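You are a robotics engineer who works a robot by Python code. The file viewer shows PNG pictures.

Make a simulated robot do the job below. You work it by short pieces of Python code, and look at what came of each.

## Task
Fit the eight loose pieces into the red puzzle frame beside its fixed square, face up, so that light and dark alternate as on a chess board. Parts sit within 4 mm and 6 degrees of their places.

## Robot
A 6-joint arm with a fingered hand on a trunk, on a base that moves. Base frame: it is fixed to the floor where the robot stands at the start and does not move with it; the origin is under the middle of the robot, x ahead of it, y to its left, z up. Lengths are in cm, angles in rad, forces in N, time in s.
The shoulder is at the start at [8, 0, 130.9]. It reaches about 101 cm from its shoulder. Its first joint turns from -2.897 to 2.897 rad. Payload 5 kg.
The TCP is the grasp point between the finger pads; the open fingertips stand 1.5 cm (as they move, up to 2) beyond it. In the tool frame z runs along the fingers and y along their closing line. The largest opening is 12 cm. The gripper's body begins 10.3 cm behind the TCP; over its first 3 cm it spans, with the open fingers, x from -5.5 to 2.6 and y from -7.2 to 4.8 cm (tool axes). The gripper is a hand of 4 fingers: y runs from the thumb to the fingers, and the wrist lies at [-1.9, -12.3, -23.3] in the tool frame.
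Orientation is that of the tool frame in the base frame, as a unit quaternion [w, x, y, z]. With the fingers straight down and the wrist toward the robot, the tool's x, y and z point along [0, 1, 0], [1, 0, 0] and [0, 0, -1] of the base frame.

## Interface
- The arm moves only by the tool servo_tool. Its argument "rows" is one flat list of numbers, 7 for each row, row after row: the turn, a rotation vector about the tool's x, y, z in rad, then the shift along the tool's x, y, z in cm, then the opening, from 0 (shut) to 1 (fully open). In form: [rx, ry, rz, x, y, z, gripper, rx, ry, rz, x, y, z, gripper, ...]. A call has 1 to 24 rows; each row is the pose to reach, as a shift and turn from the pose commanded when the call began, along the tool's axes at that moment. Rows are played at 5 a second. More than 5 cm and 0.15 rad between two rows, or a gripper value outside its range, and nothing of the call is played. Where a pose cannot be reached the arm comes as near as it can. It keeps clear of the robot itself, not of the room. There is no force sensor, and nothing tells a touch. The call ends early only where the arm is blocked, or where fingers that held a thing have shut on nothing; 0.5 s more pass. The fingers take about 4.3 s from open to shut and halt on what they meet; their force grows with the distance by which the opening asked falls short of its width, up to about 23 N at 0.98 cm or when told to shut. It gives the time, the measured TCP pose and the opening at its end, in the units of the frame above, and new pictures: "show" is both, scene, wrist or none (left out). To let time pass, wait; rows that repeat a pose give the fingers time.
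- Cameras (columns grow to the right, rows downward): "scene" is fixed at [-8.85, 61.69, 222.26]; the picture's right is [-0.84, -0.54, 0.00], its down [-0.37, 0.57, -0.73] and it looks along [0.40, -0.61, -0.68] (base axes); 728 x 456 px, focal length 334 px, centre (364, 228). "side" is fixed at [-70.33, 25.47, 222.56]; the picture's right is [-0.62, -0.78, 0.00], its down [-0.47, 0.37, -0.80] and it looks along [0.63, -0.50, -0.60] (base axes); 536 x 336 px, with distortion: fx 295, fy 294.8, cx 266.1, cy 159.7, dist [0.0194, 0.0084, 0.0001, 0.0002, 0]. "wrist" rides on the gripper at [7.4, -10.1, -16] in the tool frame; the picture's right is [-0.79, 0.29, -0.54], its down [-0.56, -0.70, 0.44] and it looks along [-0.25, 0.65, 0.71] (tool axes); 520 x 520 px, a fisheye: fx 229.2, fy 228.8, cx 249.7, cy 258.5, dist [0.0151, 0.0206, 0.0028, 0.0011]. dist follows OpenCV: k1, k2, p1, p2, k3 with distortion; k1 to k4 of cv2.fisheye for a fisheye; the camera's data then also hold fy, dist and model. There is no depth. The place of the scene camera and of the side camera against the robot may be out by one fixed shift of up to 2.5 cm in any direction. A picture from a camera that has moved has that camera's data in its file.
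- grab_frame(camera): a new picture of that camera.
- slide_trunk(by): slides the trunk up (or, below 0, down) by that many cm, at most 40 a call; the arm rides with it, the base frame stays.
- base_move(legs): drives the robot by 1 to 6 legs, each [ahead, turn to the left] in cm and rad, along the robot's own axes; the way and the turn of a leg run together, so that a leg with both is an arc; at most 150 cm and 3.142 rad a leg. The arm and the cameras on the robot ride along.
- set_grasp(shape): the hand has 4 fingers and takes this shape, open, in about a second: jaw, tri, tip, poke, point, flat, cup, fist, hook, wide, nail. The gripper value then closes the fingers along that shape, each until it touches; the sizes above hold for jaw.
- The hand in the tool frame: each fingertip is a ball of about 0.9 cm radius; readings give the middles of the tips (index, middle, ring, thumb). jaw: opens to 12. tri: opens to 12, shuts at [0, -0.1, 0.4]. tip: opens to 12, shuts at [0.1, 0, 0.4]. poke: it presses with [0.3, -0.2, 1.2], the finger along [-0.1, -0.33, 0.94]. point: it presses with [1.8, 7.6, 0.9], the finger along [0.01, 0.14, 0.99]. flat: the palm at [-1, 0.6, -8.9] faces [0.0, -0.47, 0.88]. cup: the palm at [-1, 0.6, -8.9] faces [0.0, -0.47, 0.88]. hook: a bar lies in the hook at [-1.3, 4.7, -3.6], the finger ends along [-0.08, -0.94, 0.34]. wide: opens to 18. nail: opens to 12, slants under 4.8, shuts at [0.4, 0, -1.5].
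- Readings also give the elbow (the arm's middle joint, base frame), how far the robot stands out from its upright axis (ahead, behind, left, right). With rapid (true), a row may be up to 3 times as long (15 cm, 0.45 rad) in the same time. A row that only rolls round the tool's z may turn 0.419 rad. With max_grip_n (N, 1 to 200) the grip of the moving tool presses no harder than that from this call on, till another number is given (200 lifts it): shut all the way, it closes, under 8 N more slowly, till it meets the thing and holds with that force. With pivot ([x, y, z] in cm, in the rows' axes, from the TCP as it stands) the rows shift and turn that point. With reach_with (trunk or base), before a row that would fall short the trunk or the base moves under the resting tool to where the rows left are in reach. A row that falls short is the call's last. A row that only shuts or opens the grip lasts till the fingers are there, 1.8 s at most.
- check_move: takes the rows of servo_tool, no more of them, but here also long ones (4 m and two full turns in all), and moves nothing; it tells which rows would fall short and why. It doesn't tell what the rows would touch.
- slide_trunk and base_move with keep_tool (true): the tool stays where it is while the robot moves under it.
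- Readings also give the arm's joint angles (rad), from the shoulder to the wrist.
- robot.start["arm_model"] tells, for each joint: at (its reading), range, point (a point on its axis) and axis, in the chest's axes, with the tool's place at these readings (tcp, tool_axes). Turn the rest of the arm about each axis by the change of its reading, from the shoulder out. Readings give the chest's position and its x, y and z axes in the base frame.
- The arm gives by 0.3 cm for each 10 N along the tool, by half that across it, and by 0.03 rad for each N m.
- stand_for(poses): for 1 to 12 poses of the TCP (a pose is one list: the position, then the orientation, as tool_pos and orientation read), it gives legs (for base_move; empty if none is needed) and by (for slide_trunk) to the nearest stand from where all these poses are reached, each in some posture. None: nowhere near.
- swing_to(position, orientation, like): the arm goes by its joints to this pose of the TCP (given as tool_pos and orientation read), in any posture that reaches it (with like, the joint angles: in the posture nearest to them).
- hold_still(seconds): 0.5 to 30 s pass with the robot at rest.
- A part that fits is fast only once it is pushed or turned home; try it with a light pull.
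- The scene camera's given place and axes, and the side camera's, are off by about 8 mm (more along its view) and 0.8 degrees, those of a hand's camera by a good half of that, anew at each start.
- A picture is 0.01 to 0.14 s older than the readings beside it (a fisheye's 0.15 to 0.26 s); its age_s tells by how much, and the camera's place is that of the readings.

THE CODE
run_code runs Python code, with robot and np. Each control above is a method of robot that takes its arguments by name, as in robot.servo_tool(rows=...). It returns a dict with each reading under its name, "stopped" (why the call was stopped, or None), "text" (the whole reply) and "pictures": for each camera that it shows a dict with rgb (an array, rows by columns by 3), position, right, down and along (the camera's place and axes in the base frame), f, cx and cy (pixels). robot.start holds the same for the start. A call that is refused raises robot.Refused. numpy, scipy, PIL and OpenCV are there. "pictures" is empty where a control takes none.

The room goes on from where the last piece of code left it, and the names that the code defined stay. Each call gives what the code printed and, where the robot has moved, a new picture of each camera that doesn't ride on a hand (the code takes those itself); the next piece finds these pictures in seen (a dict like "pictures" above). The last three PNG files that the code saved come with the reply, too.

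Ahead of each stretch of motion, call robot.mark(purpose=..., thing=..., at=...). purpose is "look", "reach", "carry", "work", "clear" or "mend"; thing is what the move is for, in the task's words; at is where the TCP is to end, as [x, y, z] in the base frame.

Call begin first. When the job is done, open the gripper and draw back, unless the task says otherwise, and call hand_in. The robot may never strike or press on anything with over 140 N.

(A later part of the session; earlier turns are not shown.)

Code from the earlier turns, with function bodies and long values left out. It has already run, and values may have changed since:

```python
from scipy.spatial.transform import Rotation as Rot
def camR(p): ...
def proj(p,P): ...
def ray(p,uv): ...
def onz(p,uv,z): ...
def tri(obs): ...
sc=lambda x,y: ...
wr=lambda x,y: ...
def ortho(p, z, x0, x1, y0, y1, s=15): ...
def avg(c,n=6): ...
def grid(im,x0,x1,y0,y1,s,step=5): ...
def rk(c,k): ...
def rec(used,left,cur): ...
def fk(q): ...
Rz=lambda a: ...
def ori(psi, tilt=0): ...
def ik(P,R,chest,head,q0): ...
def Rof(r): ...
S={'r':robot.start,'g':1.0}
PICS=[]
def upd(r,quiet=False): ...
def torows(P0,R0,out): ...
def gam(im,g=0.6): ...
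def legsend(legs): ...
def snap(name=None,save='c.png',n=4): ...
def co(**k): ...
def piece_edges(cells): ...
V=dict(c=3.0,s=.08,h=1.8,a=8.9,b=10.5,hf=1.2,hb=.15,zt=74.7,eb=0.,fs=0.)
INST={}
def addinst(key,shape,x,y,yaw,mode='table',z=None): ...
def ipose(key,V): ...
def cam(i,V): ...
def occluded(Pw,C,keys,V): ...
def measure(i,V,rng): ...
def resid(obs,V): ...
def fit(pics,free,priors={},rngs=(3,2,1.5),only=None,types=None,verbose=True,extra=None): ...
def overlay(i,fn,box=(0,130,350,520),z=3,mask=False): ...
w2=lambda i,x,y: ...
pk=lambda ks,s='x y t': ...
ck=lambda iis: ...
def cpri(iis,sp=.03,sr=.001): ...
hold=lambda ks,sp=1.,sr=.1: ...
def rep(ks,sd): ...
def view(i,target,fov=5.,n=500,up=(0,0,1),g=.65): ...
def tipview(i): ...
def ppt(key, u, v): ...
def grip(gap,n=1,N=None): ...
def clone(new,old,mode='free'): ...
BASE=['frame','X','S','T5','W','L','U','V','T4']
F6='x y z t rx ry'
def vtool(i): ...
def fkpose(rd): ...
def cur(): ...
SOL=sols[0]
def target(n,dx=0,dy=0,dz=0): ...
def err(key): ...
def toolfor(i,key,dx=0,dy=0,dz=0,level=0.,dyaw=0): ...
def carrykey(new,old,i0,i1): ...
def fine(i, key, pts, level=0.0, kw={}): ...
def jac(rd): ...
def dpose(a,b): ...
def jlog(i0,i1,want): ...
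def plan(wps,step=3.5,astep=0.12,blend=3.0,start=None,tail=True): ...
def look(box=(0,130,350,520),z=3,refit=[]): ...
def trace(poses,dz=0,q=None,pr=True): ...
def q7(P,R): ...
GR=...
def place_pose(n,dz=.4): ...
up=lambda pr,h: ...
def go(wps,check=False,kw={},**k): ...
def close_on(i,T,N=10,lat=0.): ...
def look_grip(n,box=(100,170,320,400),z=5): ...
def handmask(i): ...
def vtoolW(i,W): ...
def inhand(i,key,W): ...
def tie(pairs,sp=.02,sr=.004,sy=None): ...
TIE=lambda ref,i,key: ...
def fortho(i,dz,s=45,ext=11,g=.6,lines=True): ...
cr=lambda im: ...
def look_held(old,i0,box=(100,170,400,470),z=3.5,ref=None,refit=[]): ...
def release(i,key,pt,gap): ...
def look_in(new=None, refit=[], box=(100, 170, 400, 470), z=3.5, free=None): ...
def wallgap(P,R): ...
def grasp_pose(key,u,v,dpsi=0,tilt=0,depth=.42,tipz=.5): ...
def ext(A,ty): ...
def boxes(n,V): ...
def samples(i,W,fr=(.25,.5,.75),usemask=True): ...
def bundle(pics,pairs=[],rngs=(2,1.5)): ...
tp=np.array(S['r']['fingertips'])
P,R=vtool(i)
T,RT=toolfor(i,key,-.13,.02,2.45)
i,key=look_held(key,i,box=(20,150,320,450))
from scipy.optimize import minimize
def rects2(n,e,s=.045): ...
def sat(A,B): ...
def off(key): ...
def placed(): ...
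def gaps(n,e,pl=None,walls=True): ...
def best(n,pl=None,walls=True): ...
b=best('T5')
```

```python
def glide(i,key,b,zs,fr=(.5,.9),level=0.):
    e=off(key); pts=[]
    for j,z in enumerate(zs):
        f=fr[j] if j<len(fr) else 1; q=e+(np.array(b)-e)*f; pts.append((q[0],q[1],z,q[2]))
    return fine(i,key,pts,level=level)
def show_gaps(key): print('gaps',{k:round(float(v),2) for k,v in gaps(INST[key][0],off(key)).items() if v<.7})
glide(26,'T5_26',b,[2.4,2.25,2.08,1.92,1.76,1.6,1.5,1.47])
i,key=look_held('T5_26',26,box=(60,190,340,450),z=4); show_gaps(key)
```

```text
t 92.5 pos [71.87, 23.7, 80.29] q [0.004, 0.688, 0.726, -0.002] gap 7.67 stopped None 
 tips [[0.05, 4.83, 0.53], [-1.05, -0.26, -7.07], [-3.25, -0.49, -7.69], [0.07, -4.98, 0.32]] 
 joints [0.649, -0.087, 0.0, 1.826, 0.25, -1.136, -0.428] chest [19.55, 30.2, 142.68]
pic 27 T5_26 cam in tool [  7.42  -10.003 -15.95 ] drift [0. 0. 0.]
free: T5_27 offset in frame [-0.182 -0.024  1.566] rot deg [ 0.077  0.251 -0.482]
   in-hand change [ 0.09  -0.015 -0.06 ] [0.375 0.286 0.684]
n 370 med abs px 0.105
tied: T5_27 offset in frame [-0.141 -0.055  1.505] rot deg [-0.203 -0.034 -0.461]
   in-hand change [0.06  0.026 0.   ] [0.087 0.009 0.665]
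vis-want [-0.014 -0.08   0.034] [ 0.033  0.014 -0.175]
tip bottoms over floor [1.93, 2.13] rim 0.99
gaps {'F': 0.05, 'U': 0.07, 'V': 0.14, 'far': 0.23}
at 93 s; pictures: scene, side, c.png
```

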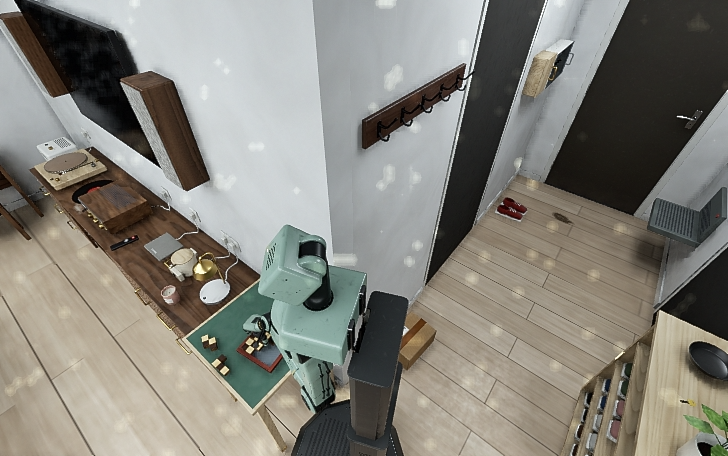

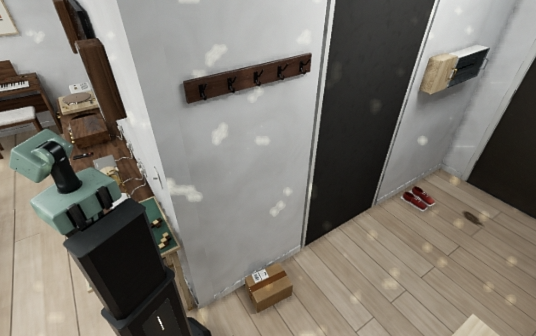

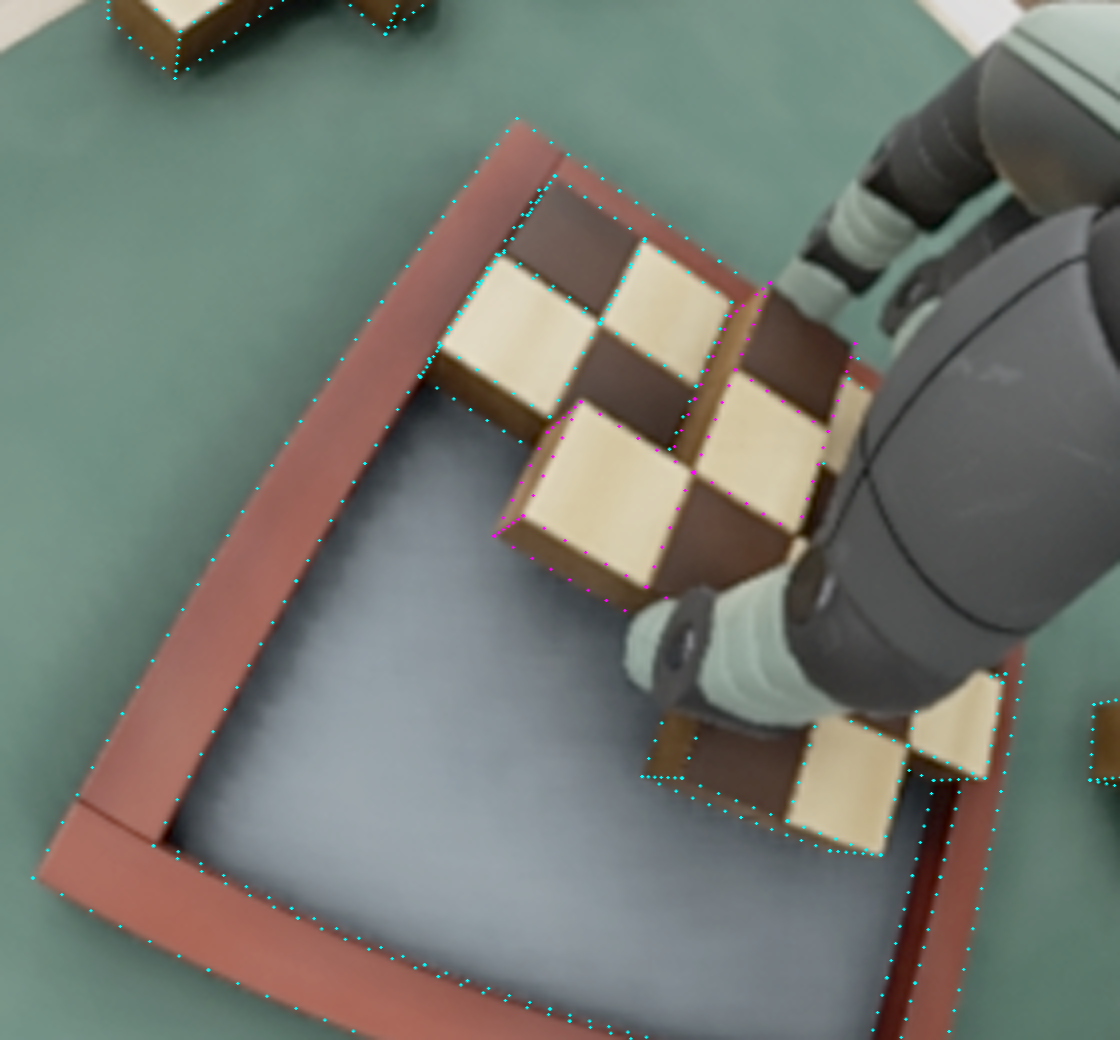

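```python
fine(27,'T5_27',[(-.12,-.02,1.3,-.3),(-.1,0,1.05,-.1),(-.08,.01,.85),(0,.01,.74),(.07,.01,.69),(.09,.01,.68)])
i,key=look_held('T5_27',27,box=(60,190,340,450),z=4); show_gaps(key)
```

```text
t 93.8 pos [72.07, 23.91, 79.49] q [0.005, 0.685, 0.729, -0.001] gap 7.78 stopped None 
 tips [[0.05, 4.83, 0.53], [-1.05, -0.26, -7.07], [-3.25, -0.49, -7.69], [0.04, -4.93, 0.34]] 
 joints [0.648, -0.086, 0.0, 1.799, 0.255, -1.114, -0.44] chest [19.56, 30.2, 142.68]
pic 28 T5_27 cam in tool [  7.372  -9.947 -16.038] drift [0. 0. 0.]
free: T5_28 offset in frame [-0.047  0.065  0.673] rot deg [-0.346  0.035  0.86 ]
   in-hand change [-0.034 -0.019 -0.044] [ 0.174 -0.124 -0.178]
n 364 med abs px 0.108
tied: T5_28 offset in frame [-0.025  0.058  0.636] rot deg [-0.233 -0.175  0.848]
   in-hand change [-0.041  0.003 -0.006] [-0.037 -0.01  -0.165]
vis-want [-0.101  0.144 -0.051] [-0.009 -0.023  0.018]
tip bottoms over floor [1.06, 1.23] rim 0.99
gaps {'F': 0.16, 'U': 0.1, 'V': -0.03, 'far': 0.11}
at 94 s; pictures: scene, side, c.png
```

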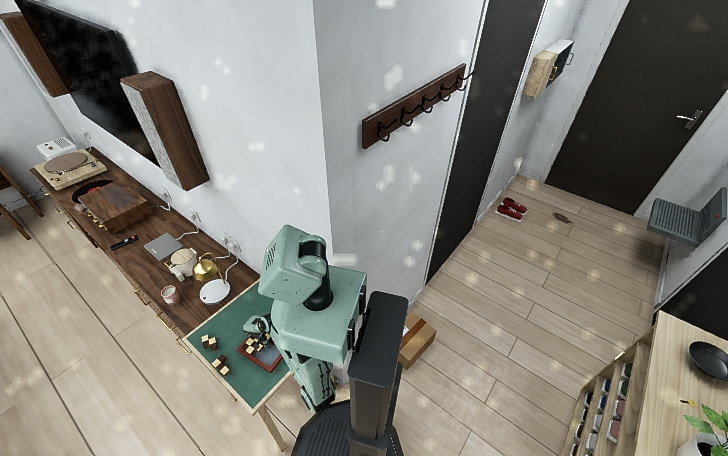

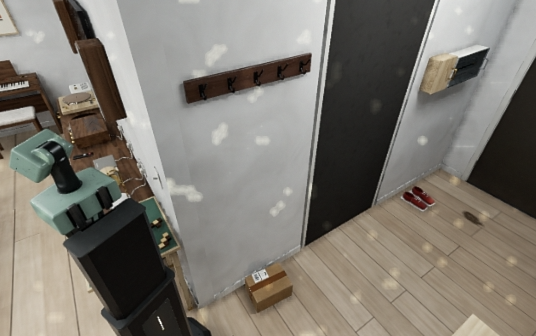

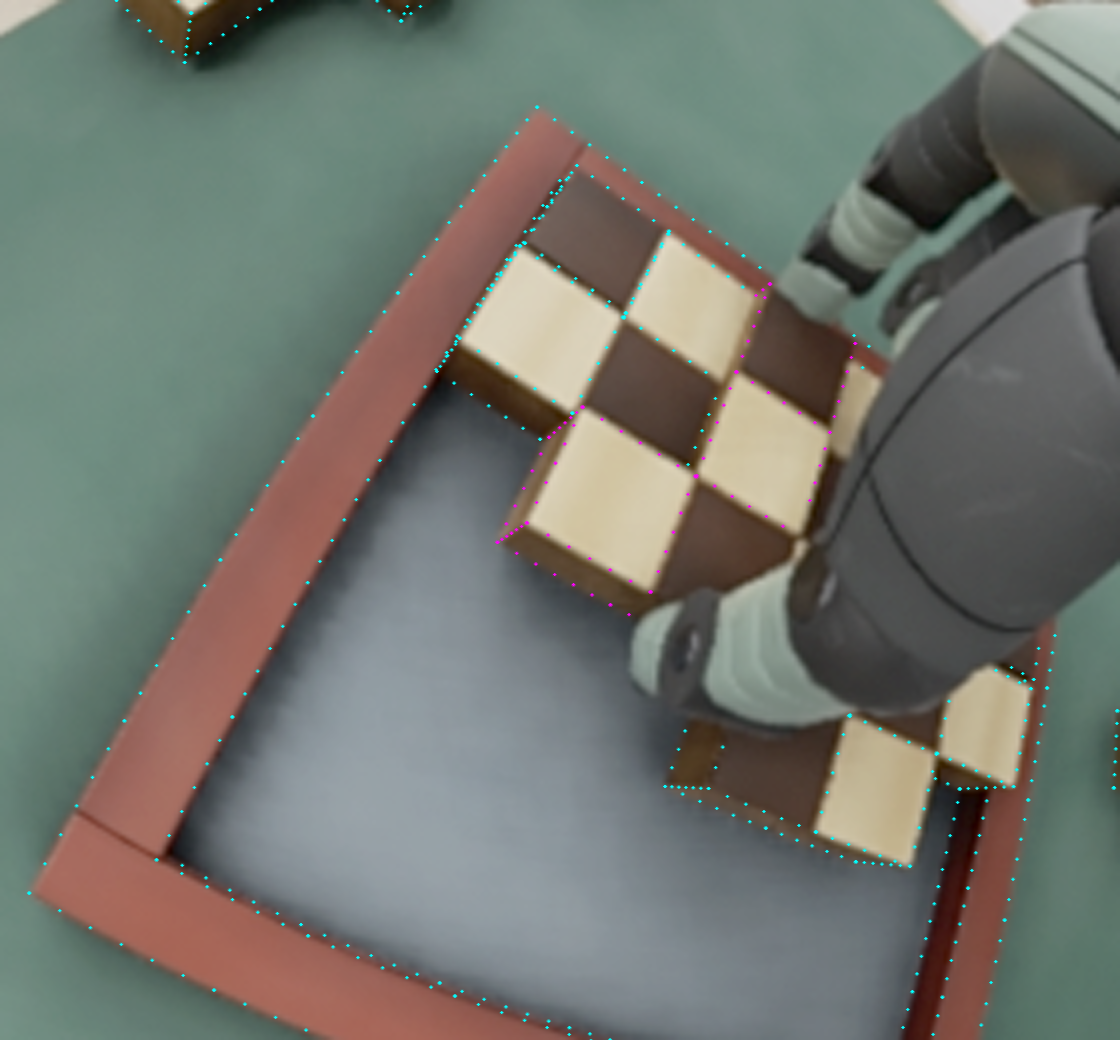

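```python
robot.mark(purpose='clear',thing='large T-shaped puzzle piece',at=list(vtool(28)[0]+[0,0,4]))
release(28,'T5_28',(.11,.02,.64,.3),9.8)
i=look_in('T5_28',['Vi23','Fi18'],box=(60,190,340,450),z=4)
```

```text
t 95.4 pos [72.26, 23.9, 79.4] q [0.003, 0.687, 0.726, -0.001] gap 9.84 stopped None 
 tips [[0.02, 5.83, 0.49], [-1.12, -0.43, -5.74], [-3.33, -0.76, -6.67], [-0.01, -5.93, 0.35]] 
 joints [0.642, -0.082, 0.0, 1.794, 0.248, -1.11, -0.426] chest [19.55, 30.2, 142.68]
pic 29 in cam in tool [  7.287  -9.968 -16.042] drift [0. 0. 0.]
n 378 med abs px 0.095
Vi29 offset in frame [0.028 0.072 0.   ] rot deg [ 0.     0.    -0.194]
     sd [0.014 0.013 0.286]
Fi29 offset in frame [-0.192 -0.008  0.   ] rot deg [0.    0.    0.205]
     sd [0.014 0.017 0.312]
T5i29 offset in frame [0.091 0.074 0.   ] rot deg [0.    0.    0.277]
     sd [0.013 0.012 0.24 ]
free check tmp offset in frame [0.064 0.09  0.038] rot deg [0.121 0.421 0.298]
at 95 s; pictures: scene, side, c.png
```

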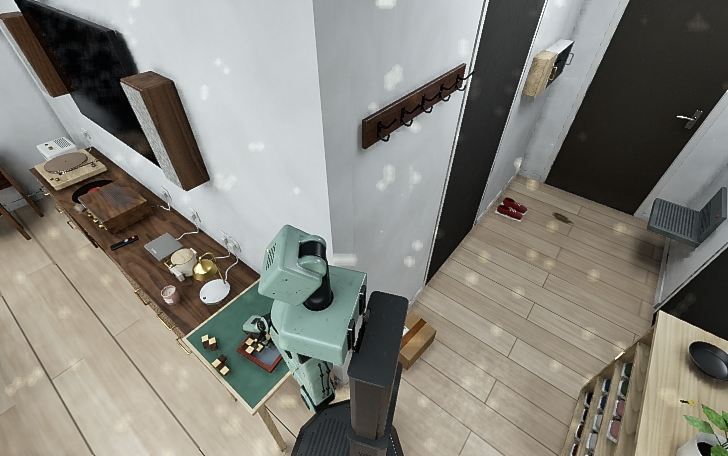

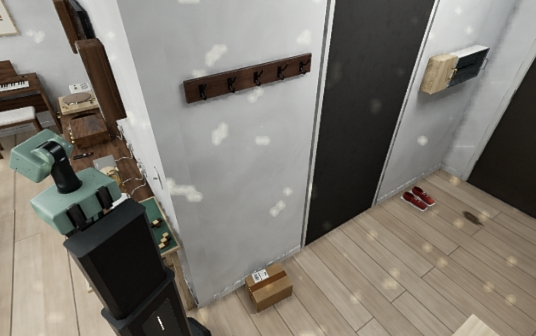

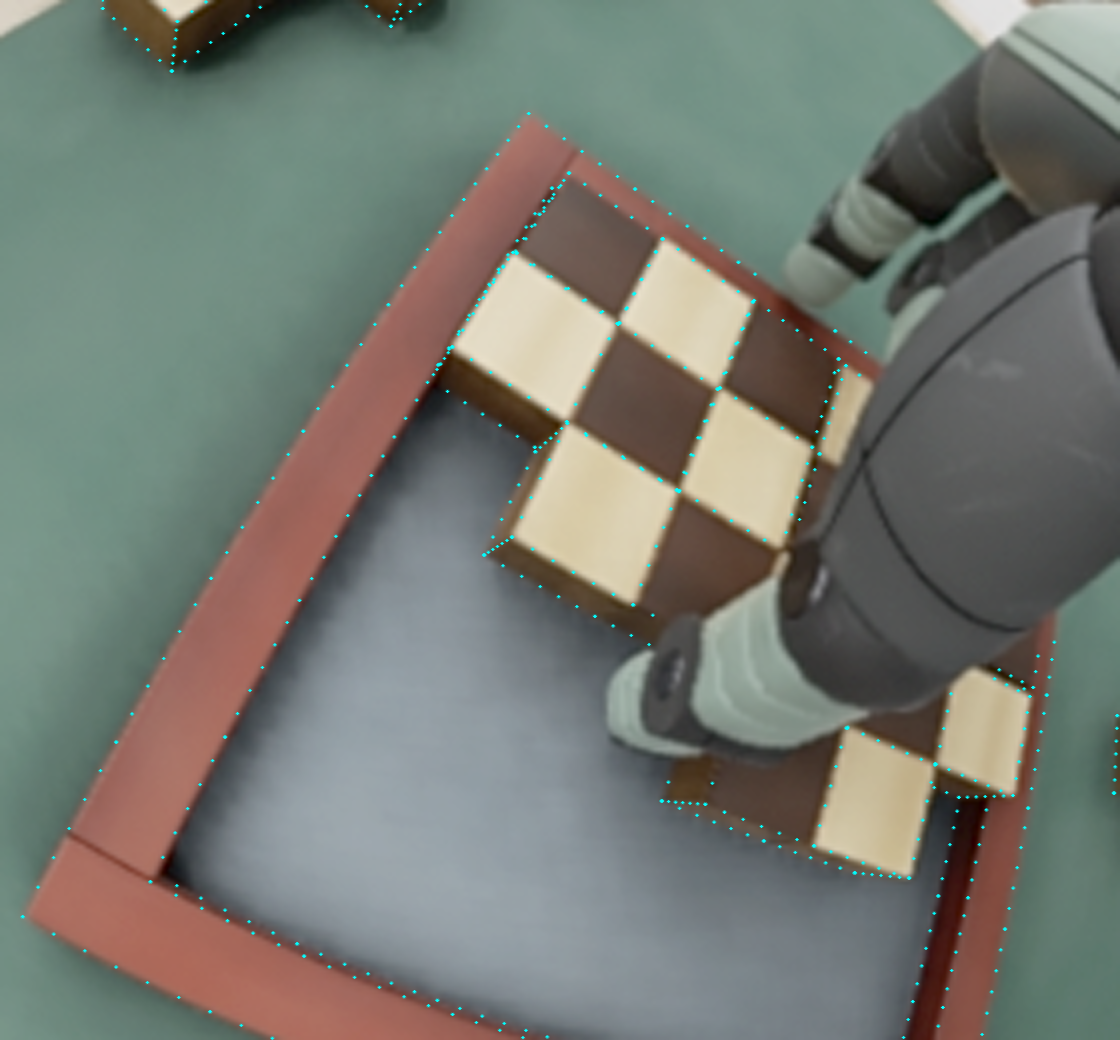

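```python
GR['T4']=('T4',-.5,0,0,19)
P,R=vtool(29); T,RT=grasp_pose(*GR['T4'])
wps=[(P+[0,0,3.2],R,9.6),(T+[0,1.2,4],RT,7.6),(T+[0,0,.05],RT,7.6)]
P0,R0,out=plan(wps,step=2.8,blend=2,start=(P,R)); print([wallgap(a,b) for a,b,g in out][-10:])
assert min(min(wallgap(a,b)) for a,b,g in out)>1.7
robot.mark(purpose='reach',thing='small T-shaped puzzle piece',at=list(T))
go(wps,step=2.8,blend=2,start=(P,R))
i=look(refit=['T4'])
```

```text
[(11.2, 9.8), (8.7, 7.8), (6.2, 5.8), (3.9, 3.9), (2.8, 2.9), (2.4, 2.5), (2.1, 2.2), (2.0, 2.1), (2.0, 2.1), (2.0, 2.1)]
rows 16
t 98.8 pos [71.75, 2.09, 78.47] q [0.125, 0.632, 0.758, -0.104] gap 7.47 stopped None 
 tips [[-0.05, 4.66, 0.51], [-1.24, -0.39, -5.61], [-3.29, -0.81, -6.51], [0.05, -4.78, 0.36]] 
 joints [1.026, 0.089, 0.0, 1.555, 0.37, -1.023, -1.098] chest [19.55, 30.2, 142.68]
pic 30 look cam in tool [  7.35  -10.088 -16.038] drift [0. 0. 0.]
n 316 med abs px 0.181
T4.x=73.192(0.022)  T4.y=2.232(0.018)  T4.t=10.607(0.382)
vis [71.655  2.011 78.376] vis-fk [-0.16  -0.094 -0.046] [-0.002  0.084 -0.089]
vis-want [-0.08  -0.119  0.246] [ 0.203  0.082 -0.225]
at 99 s; pictures: scene, side, c.png
```

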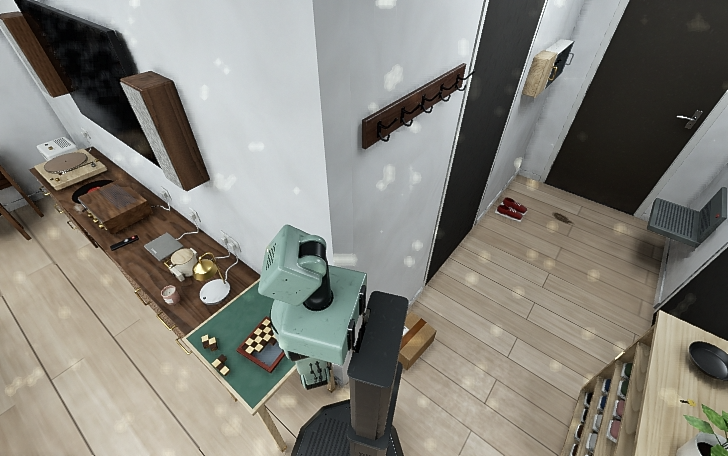

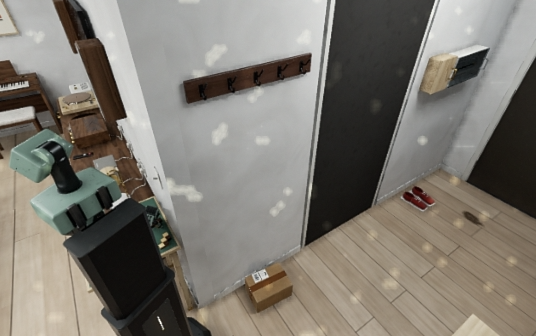

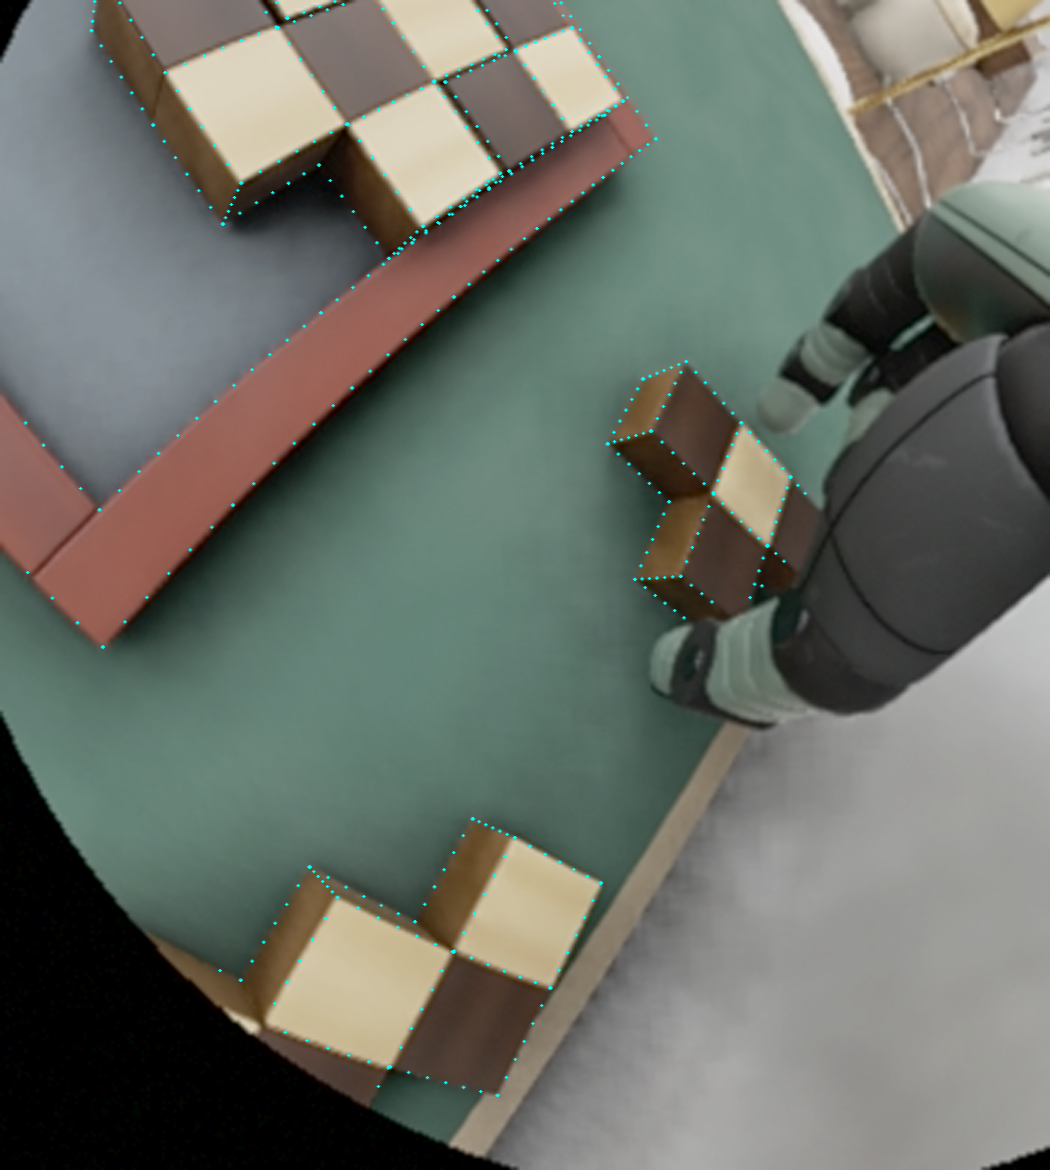

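```python
T,RT=grasp_pose(*GR['T4'])
close_on(30,T-[0,0,.03],lat=.7)
i,key=look_grip('T4'); S['ref']=(i,key)
tp=np.array(S['r']['fingertips']); assert 6.5<tp[0,1]-tp[3,1]<7.6
P,R=vtool(i); T,RT=toolfor(i,key,-.75,-.55,1.75)
robot.mark(purpose='carry',thing='small T-shaped puzzle piece',at=list(toolfor(i,key,0,0,.5)[0]))
wps=[(P+[0,.8,3.6],R,0),(T+[0,0,1.4],RT,0),(T,RT,0)]
P0,R0,out=plan(wps,step=2.6,blend=1.5,start=(P,R)); assert min(min(wallgap(a,b)) for a,b,g in out)>1.5
go(wps,step=2.6,blend=1.5,start=(P,R))
i,key=look_held(key,i,box=(60,190,360,490),z=3.6); show_gaps(key)
```

```text
t 101.3 pos [71.7, 2.16, 77.94] q [0.125, 0.632, 0.758, -0.104] gap 4.92 stopped None 
 tips [[-0.01, 3.27, 0.52], [-1.1, -0.44, -6.79], [-3.36, -0.77, -7.57], [0.04, -3.65, 0.26]] 
 joints [1.025, 0.087, 0.0, 1.545, 0.37, -1.012, -1.1] chest [19.56, 30.19, 142.68]
pic 31 grip cam in tool [  7.278 -10.009 -15.971] drift [0. 0. 0.]
n 302 med abs px 0.179
T4_31.x=73.171(0.026)  T4_31.y=2.220(0.021)  T4_31.z=76.128(0.010)  T4_31.t=10.803(0.436)  T4_31.rx=-0.007(0.111)  T4_31.ry=0.001(0.114)
vis [71.68   2.127 77.898] in hand [0.402 1.485 1.731] up [-0.322 -0.001 -0.947] x [ 0.006  1.    -0.003]
tip depth under top [np.float64(0.62), np.float64(0.39)]
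rows 22
t 105.9 pos [63.54, 15.59, 80.45] q [0.005, 0.986, 0.028, -0.163] gap 4.92 stopped None 
 tips [[-0.01, 3.27, 0.52], [-1.15, -0.34, -6.92], [-3.29, -0.56, -7.77], [0.04, -3.65, 0.26]] 
 joints [0.421, 0.087, 0.0, 1.616, -0.719, -1.827, 1.15] chest [19.54, 30.2, 142.68]
pic 32 T4_31 cam in tool [  7.455 -10.074 -16.039] drift [0. 0. 0.]
free: T4_32 offset in frame [-0.785 -0.475  1.687] rot deg [-0.886  0.328  0.572]
   in-hand change [-0.026  0.07   0.062] [-0.784 -0.145 -0.099]
n 293 med abs px 0.18
tied: T4_32 offset in frame [-0.739 -0.399  1.732] rot deg [-0.213  0.186  0.23 ]
   in-hand change [ 0.004 -0.007  0.004] [-0.036 -0.006  0.007]
vis-want [-0.     0.151 -0.018] [-0.19   0.162  0.225]
tip bottoms over floor [2.12, 2.34] rim 0.99
gaps {'F': 0.46, 'near': -0.64, 'right': -0.32}
at 106 s; pictures: scene, side, c.png
```

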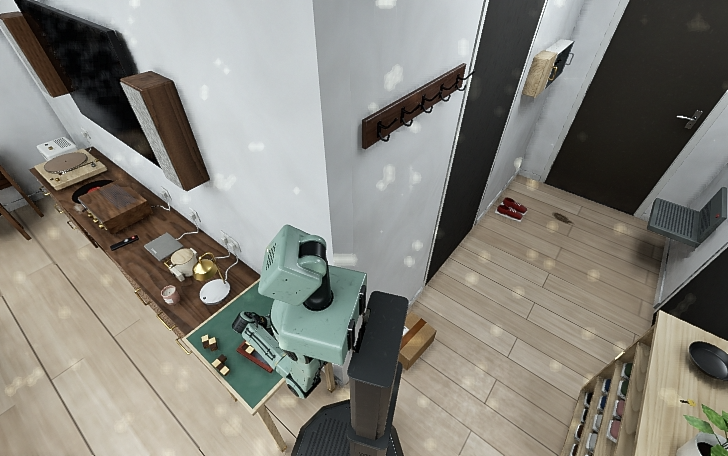

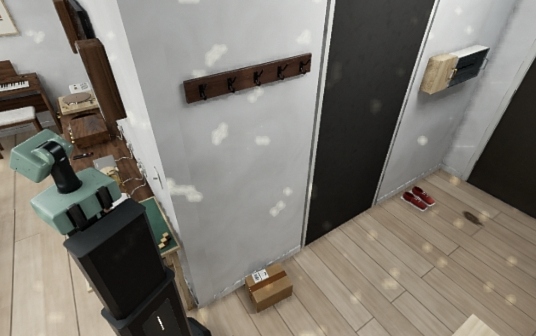

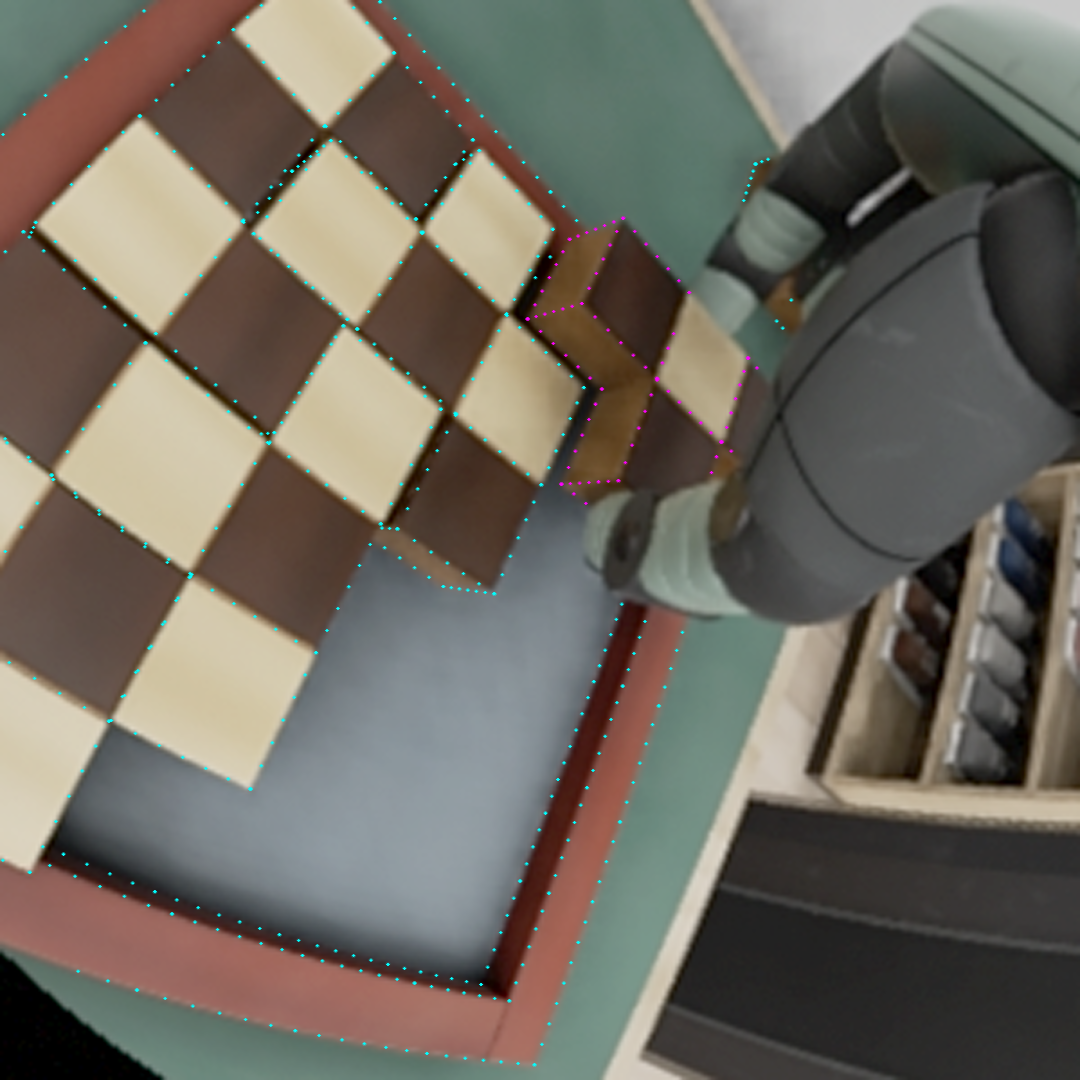

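```python
def bkey(n): return next(k for k in BASE if INST[k][0]==n and INST[k][1]=='in')
def look_held(old,i0,box=(60,190,360,490),z=3.6,ref=None,refit=[]):
    p=snap(old,None); i=len(PICS)-1; key=INST[old][0]+'_%d'%i; ks=[]
    for n in refit:
        k=bkey(n); m=n+'i%d'%i; clone(m,k,'in'); BASE.remove(k); BASE.append(m); ks.append(m)
    carrykey(key,old,i0,i); p['keys']=BASE+[key]
    pri={**cpri([i],.15,.004),**hold(ks,.15,.015)}
    fit([i],ck([i])+pk(ks),pri,rngs=(5,4,3),only=BASE,verbose=False); carrykey(key,old,i0,i)
    obs,sd=fit([i],ck([i])+pk([key],F6)+pk(ks),pri,verbose=False); print('free:',end=' '); err(key); A=inhand(i,key,V)
    ref=ref or S['ref']; B=inhand(*ref,V)
    print('   in-hand change',A[0]-B[0],np.degrees(Rot.from_matrix(A[1]@B[1].T).as_rotvec()))
    S['free']={k:V[k] for k in pk([key],F6)}
    obs,sd=fit([i],ck([i])+pk([key],F6)+pk(ks),pri,rngs=(2,1.5),extra=TIE(ref,i,key)); print('tied:',end=' '); err(key); A=inhand(i,key,V)
    print('   in-hand change',A[0]-B[0],np.degrees(Rot.from_matrix(A[1]@B[1].T).as_rotvec()))
    P,R=vtool(i)
    if 'want' in S: print('vis-want',P-S['want'][0],np.degrees(Rot.from_matrix(R@S['want'][1].T).as_rotvec())); p['want']=S.pop('want')
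    print('tip bottoms over floor',[round(float((P+R@p['tips'][j])[2]-.9-V['zt']-V['hb']),2) for j in (0,3)],'rim',round(V['hf']-V['hb'],2))
    print(placed()); show_gaps(key); overlay(i,'c.png',box,z); return i,key
fine(32,'T4_32',[(-.62,-.33,1.56,.1),(-.42,-.22,1.4),(-.18,-.11,1.33),(.03,-.04,1.3),(.17,.01,1.3),(.22,.03,1.3),(.23,.03,1.29)])
i,key=look_held('T4_32',32,refit=['F','U'])
```

```text
t 107.5 pos [64.59, 16.03, 79.88] q [0.004, 0.986, 0.024, -0.163] gap 4.95 stopped None 
 tips [[-0.01, 3.27, 0.52], [-1.15, -0.34, -6.92], [-3.29, -0.56, -7.77], [0.04, -3.65, 0.26]] 
 joints [0.408, 0.117, 0.0, 1.566, -0.714, -1.826, 1.182] chest [19.53, 30.19, 142.68]
pic 33 T4_32 cam in tool [  7.445  -9.994 -15.988] drift [0. 0. 0.]
free: T4_33 offset in frame [ 0.187 -0.132  1.151] rot deg [-0.71   0.892  0.207]
   in-hand change [-0.042  0.058  0.056] [-0.657 -0.665 -0.219]
n 270 med abs px 0.104
tied: T4_33 offset in frame [ 0.246 -0.062  1.19 ] rot deg [-0.11   0.422  0.116]
   in-hand change [-0.    -0.013 -0.002] [-0.063 -0.206 -0.327]
vis-want [ 0.03  -0.098 -0.107] [ 0.017  0.037 -0.208]
tip bottoms over floor [1.57, 1.79] rim 0.99
{'V': array([ 0.028,  0.072, -0.194]), 'T5': array([0.091, 0.074, 0.277]), 'F': array([ 0.159,  0.003, -0.117]), 'U': array([ 0.08 , -0.056, -0.15 ])}
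gaps {'F': -0.01, 'near': 0.34, 'right': 0.03}
at 107 s; pictures: scene, side, c.png
```

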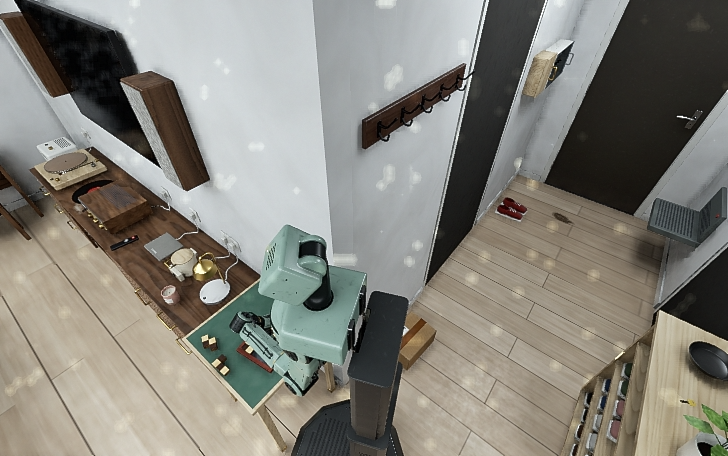

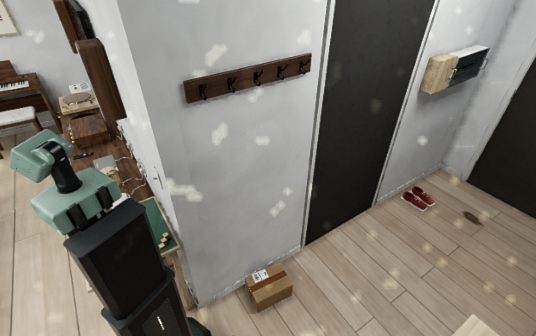

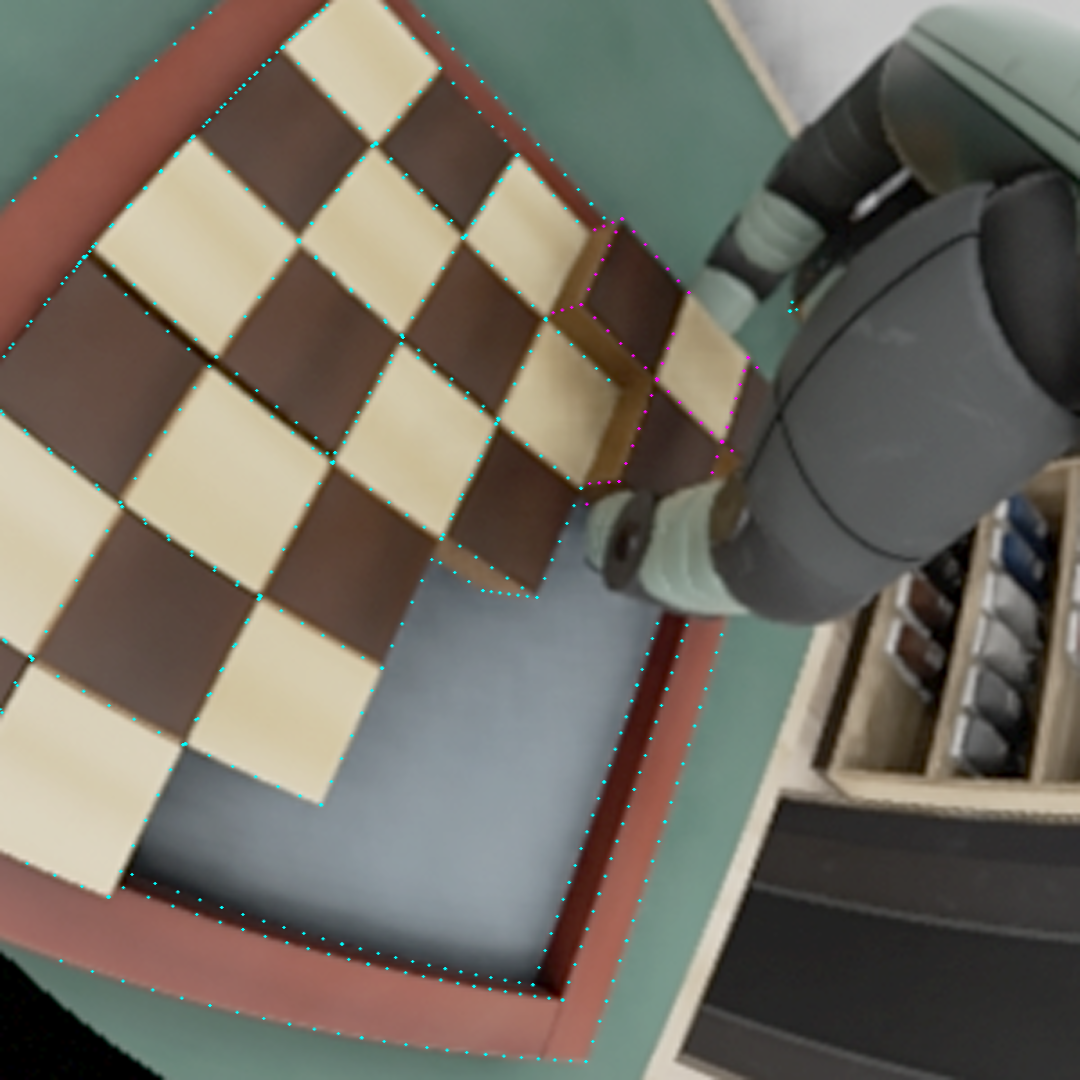

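```python
fine(33,'T4_33',[(.2,0,1.19),(.17,.04,1.14),(.17,.04,1.0),(.17,.02,.84),(.17,-.02,.74),(.17,-.04,.72)])
i,key=look_held('T4_33',33,refit=['F'])
```

```text
t 108.7 pos [64.71, 16.06, 79.58] q [0.004, 0.986, 0.024, -0.163] gap 4.94 stopped None 
 tips [[-0.01, 3.27, 0.52], [-1.15, -0.34, -6.92], [-3.29, -0.56, -7.77], [0.04, -3.65, 0.26]] 
 joints [0.407, 0.115, 0.0, 1.559, -0.712, -1.819, 1.189] chest [19.55, 30.19, 142.68]
pic 34 T4_33 cam in tool [  7.448 -10.112 -15.997] drift [0. 0. 0.]
free: T4_34 offset in frame [0.192 0.036 0.82 ] rot deg [-0.609  0.489 -0.032]
   in-hand change [-0.038  0.049  0.055] [-0.487 -0.325 -0.046]
n 268 med abs px 0.116
tied: T4_34 offset in frame [0.241 0.094 0.859] rot deg [-0.185  0.244 -0.213]
   in-hand change [-0.005 -0.009  0.001] [-0.031 -0.089 -0.011]
vis-want [0.064 0.143 0.141] [ 0.001 -0.062  0.096]
tip bottoms over floor [1.24, 1.46] rim 0.99
{'V': array([ 0.028,  0.072, -0.194]), 'T5': array([0.091, 0.074, 0.277]), 'U': array([ 0.08 , -0.056, -0.15 ]), 'F': array([ 0.163,  0.033, -0.11 ])}
gaps {'F': -0.0, 'near': 0.34, 'right': 0.18}
at 109 s; pictures: scene, side, c.png
```

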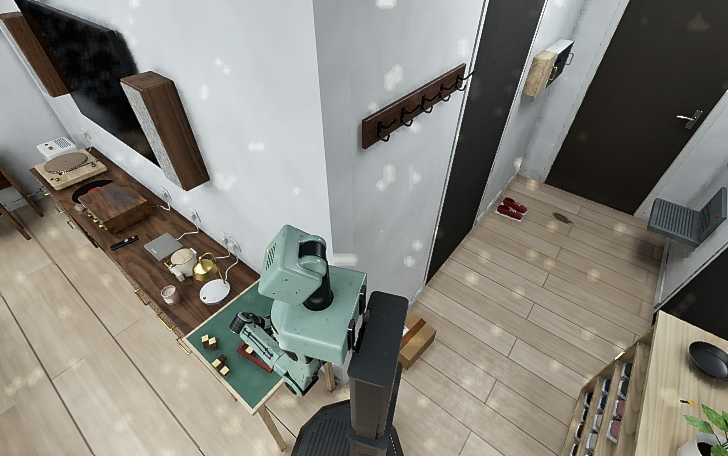

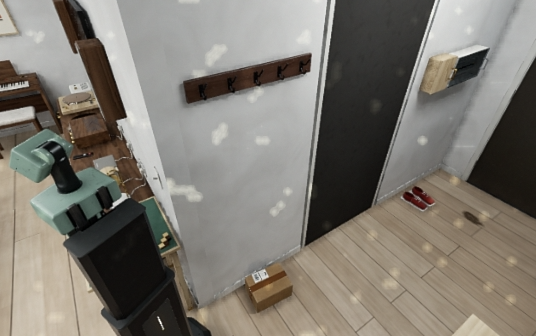

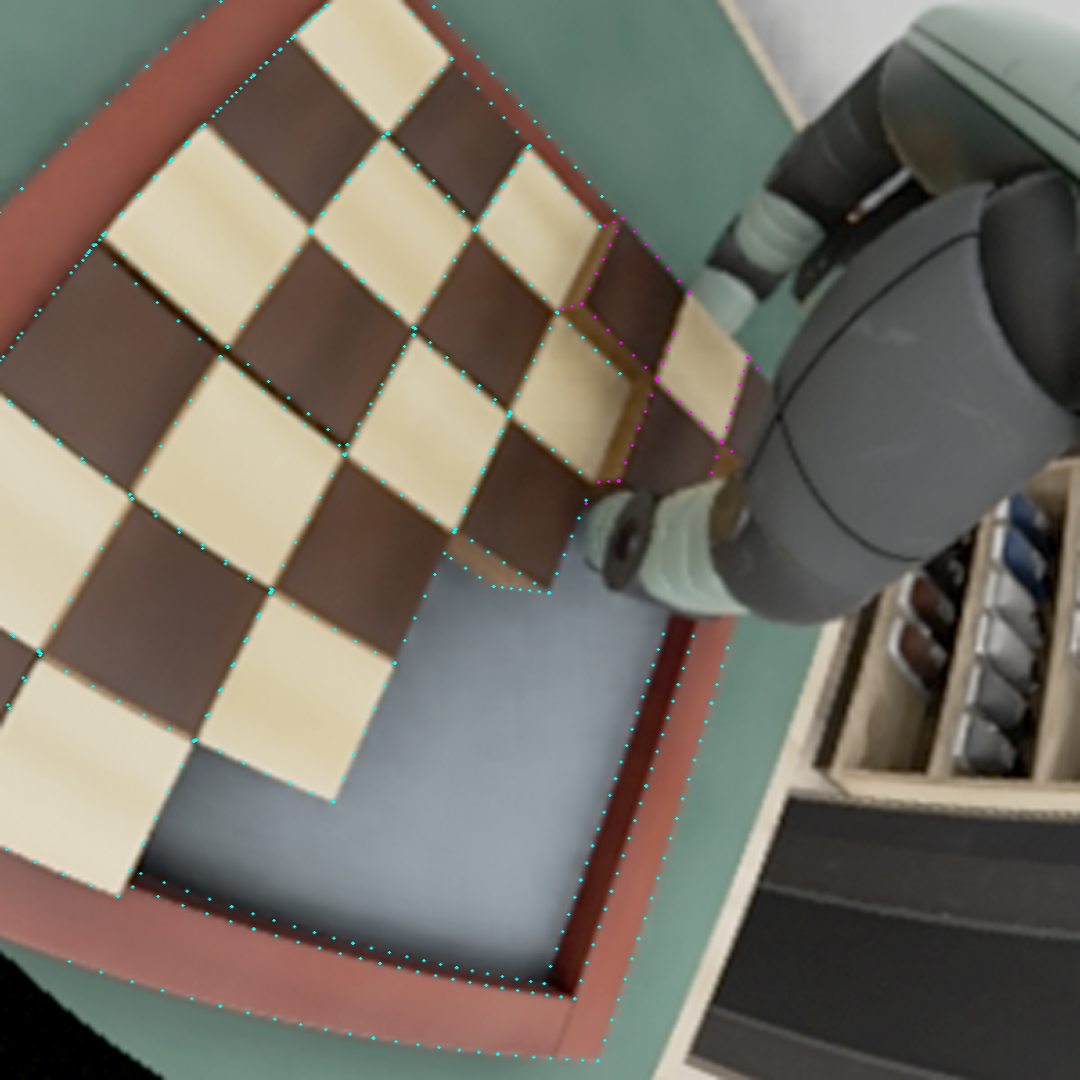

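```python
robot.mark(purpose='clear',thing='small T-shaped puzzle piece',at=list(vtool(34)[0]+[0,0,4]))
release(34,'T4_34',(.16,-.07,.68,0),7.0)
i=look_in('T4_34',[bkey('F')],box=(60,190,360,490),z=3.6)
for a,b,k,q in [(14,15,'U_14',(-.07,-.01,2.03,0)),(15,16,'U_15',(-.06,0,1.25,0)),(26,27,'T5_26',(-.12,.019,1.47,-.196)),(27,28,'T5_27',(.09,.01,.68,0)),(28,29,'T5_28',(.11,.02,.64,.3)),(32,33,'T4_32',(.23,.03,1.29,0)),(33,34,'T4_33',(.17,-.04,.72,0)),(34,35,'T4_34',(.16,-.07,.68,0))][2:]:
    w=toolfor(a,k,*q[:3],dyaw=q[3]); print(a,b,'cmd',dpose(vtool(a),w)[:3],'err',dpose(w,vtool(b))[:3]); jlog(a,b,w)
```

```text
t 110.5 pos [64.57, 15.94, 79.36] q [0.004, 0.986, 0.024, -0.163] gap 6.94 stopped None 
 tips [[0.02, 4.31, 0.51], [-1.09, -0.44, -5.65], [-3.24, -1.0, -6.6], [0.0, -4.64, 0.33]] 
 joints [0.41, 0.113, 0.0, 1.552, -0.712, -1.812, 1.19] chest [19.55, 30.2, 142.68]
pic 35 in cam in tool [  7.432 -10.001 -16.114] drift [0. 0. 0.]
n 272 med abs px 0.121
Fi35 offset in frame [0.165 0.033 0.   ] rot deg [ 0.     0.    -0.043]
     sd [0.009 0.009 0.163]
T4i35 offset in frame [0.178 0.066 0.   ] rot deg [ 0.     0.    -0.827]
     sd [0.018 0.018 0.489]
free check tmp offset in frame [ 0.107  0.008 -0.067] rot deg [-0.033  0.18  -0.941]
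26 27 cmd [ 0.147  0.113 -1.036] err [-0.014 -0.08   0.034]
cmd dq mrad [ -3.749   1.461 -31.818   2.637  29.751  -6.817] 
vis dq     [ -2.058   1.587 -30.895   2.06   28.689  -4.904] 
read dq    [ -4.   2. -33.   4.  30.  -6.]
27 28 cmd [ 0.225  0.1   -0.825] err [-0.101  0.144 -0.051]
cmd dq mrad [ -2.361   5.068 -29.252   6.484  21.977 -12.876] 
vis dq     [ -5.249   1.343 -27.099   5.135  24.552 -10.689] 
read dq    [ -1.   1. -27.   5.  22. -12.]
28 29 cmd [ 0.14  -0.055  0.004] err [ 0.182  0.05  -0.047]
cmd dq mrad [-2.784  2.216 -2.122 -7.633  2.915 13.257] 
vis dq     [-5.123  6.051 -7.547 -7.461  4.974 13.133] 
read dq    [-6.  4. -5. -7.  4. 14.]
32 33 cmd [ 0.947  0.485 -0.442] err [ 0.03  -0.098 -0.107]
cmd dq mrad [-13.008  23.764 -42.648   4.654   3.2    25.992] 
vis dq     [-10.352  26.29  -48.926   5.494   4.882  28.86 ] 
read dq    [-13.  30. -50.   5.   1.  32.]
33 34 cmd [-0.074  0.017 -0.47 ] err [0.064 0.143 0.141]
cmd dq mrad [ -0.049  -1.109 -12.36    2.411   8.85   10.691] 
vis dq     [-3.602 -1.031 -8.171  2.166  5.206  9.998] 
read dq    [-1. -2. -7.  2.  7.  7.]
34 35 cmd [-0.077 -0.169 -0.179] err [ 0.038 -0.028 -0.091]
cmd dq mrad [ 3.774 -2.644 -1.946  0.052  8.35  -2.733] 
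vis dq     [ 4.556 -0.162 -7.837  0.59   8.72   1.826] 
read dq    [ 3. -2. -7.  0.  7.  1.]
at 110 s; pictures: scene, side, c.png
```

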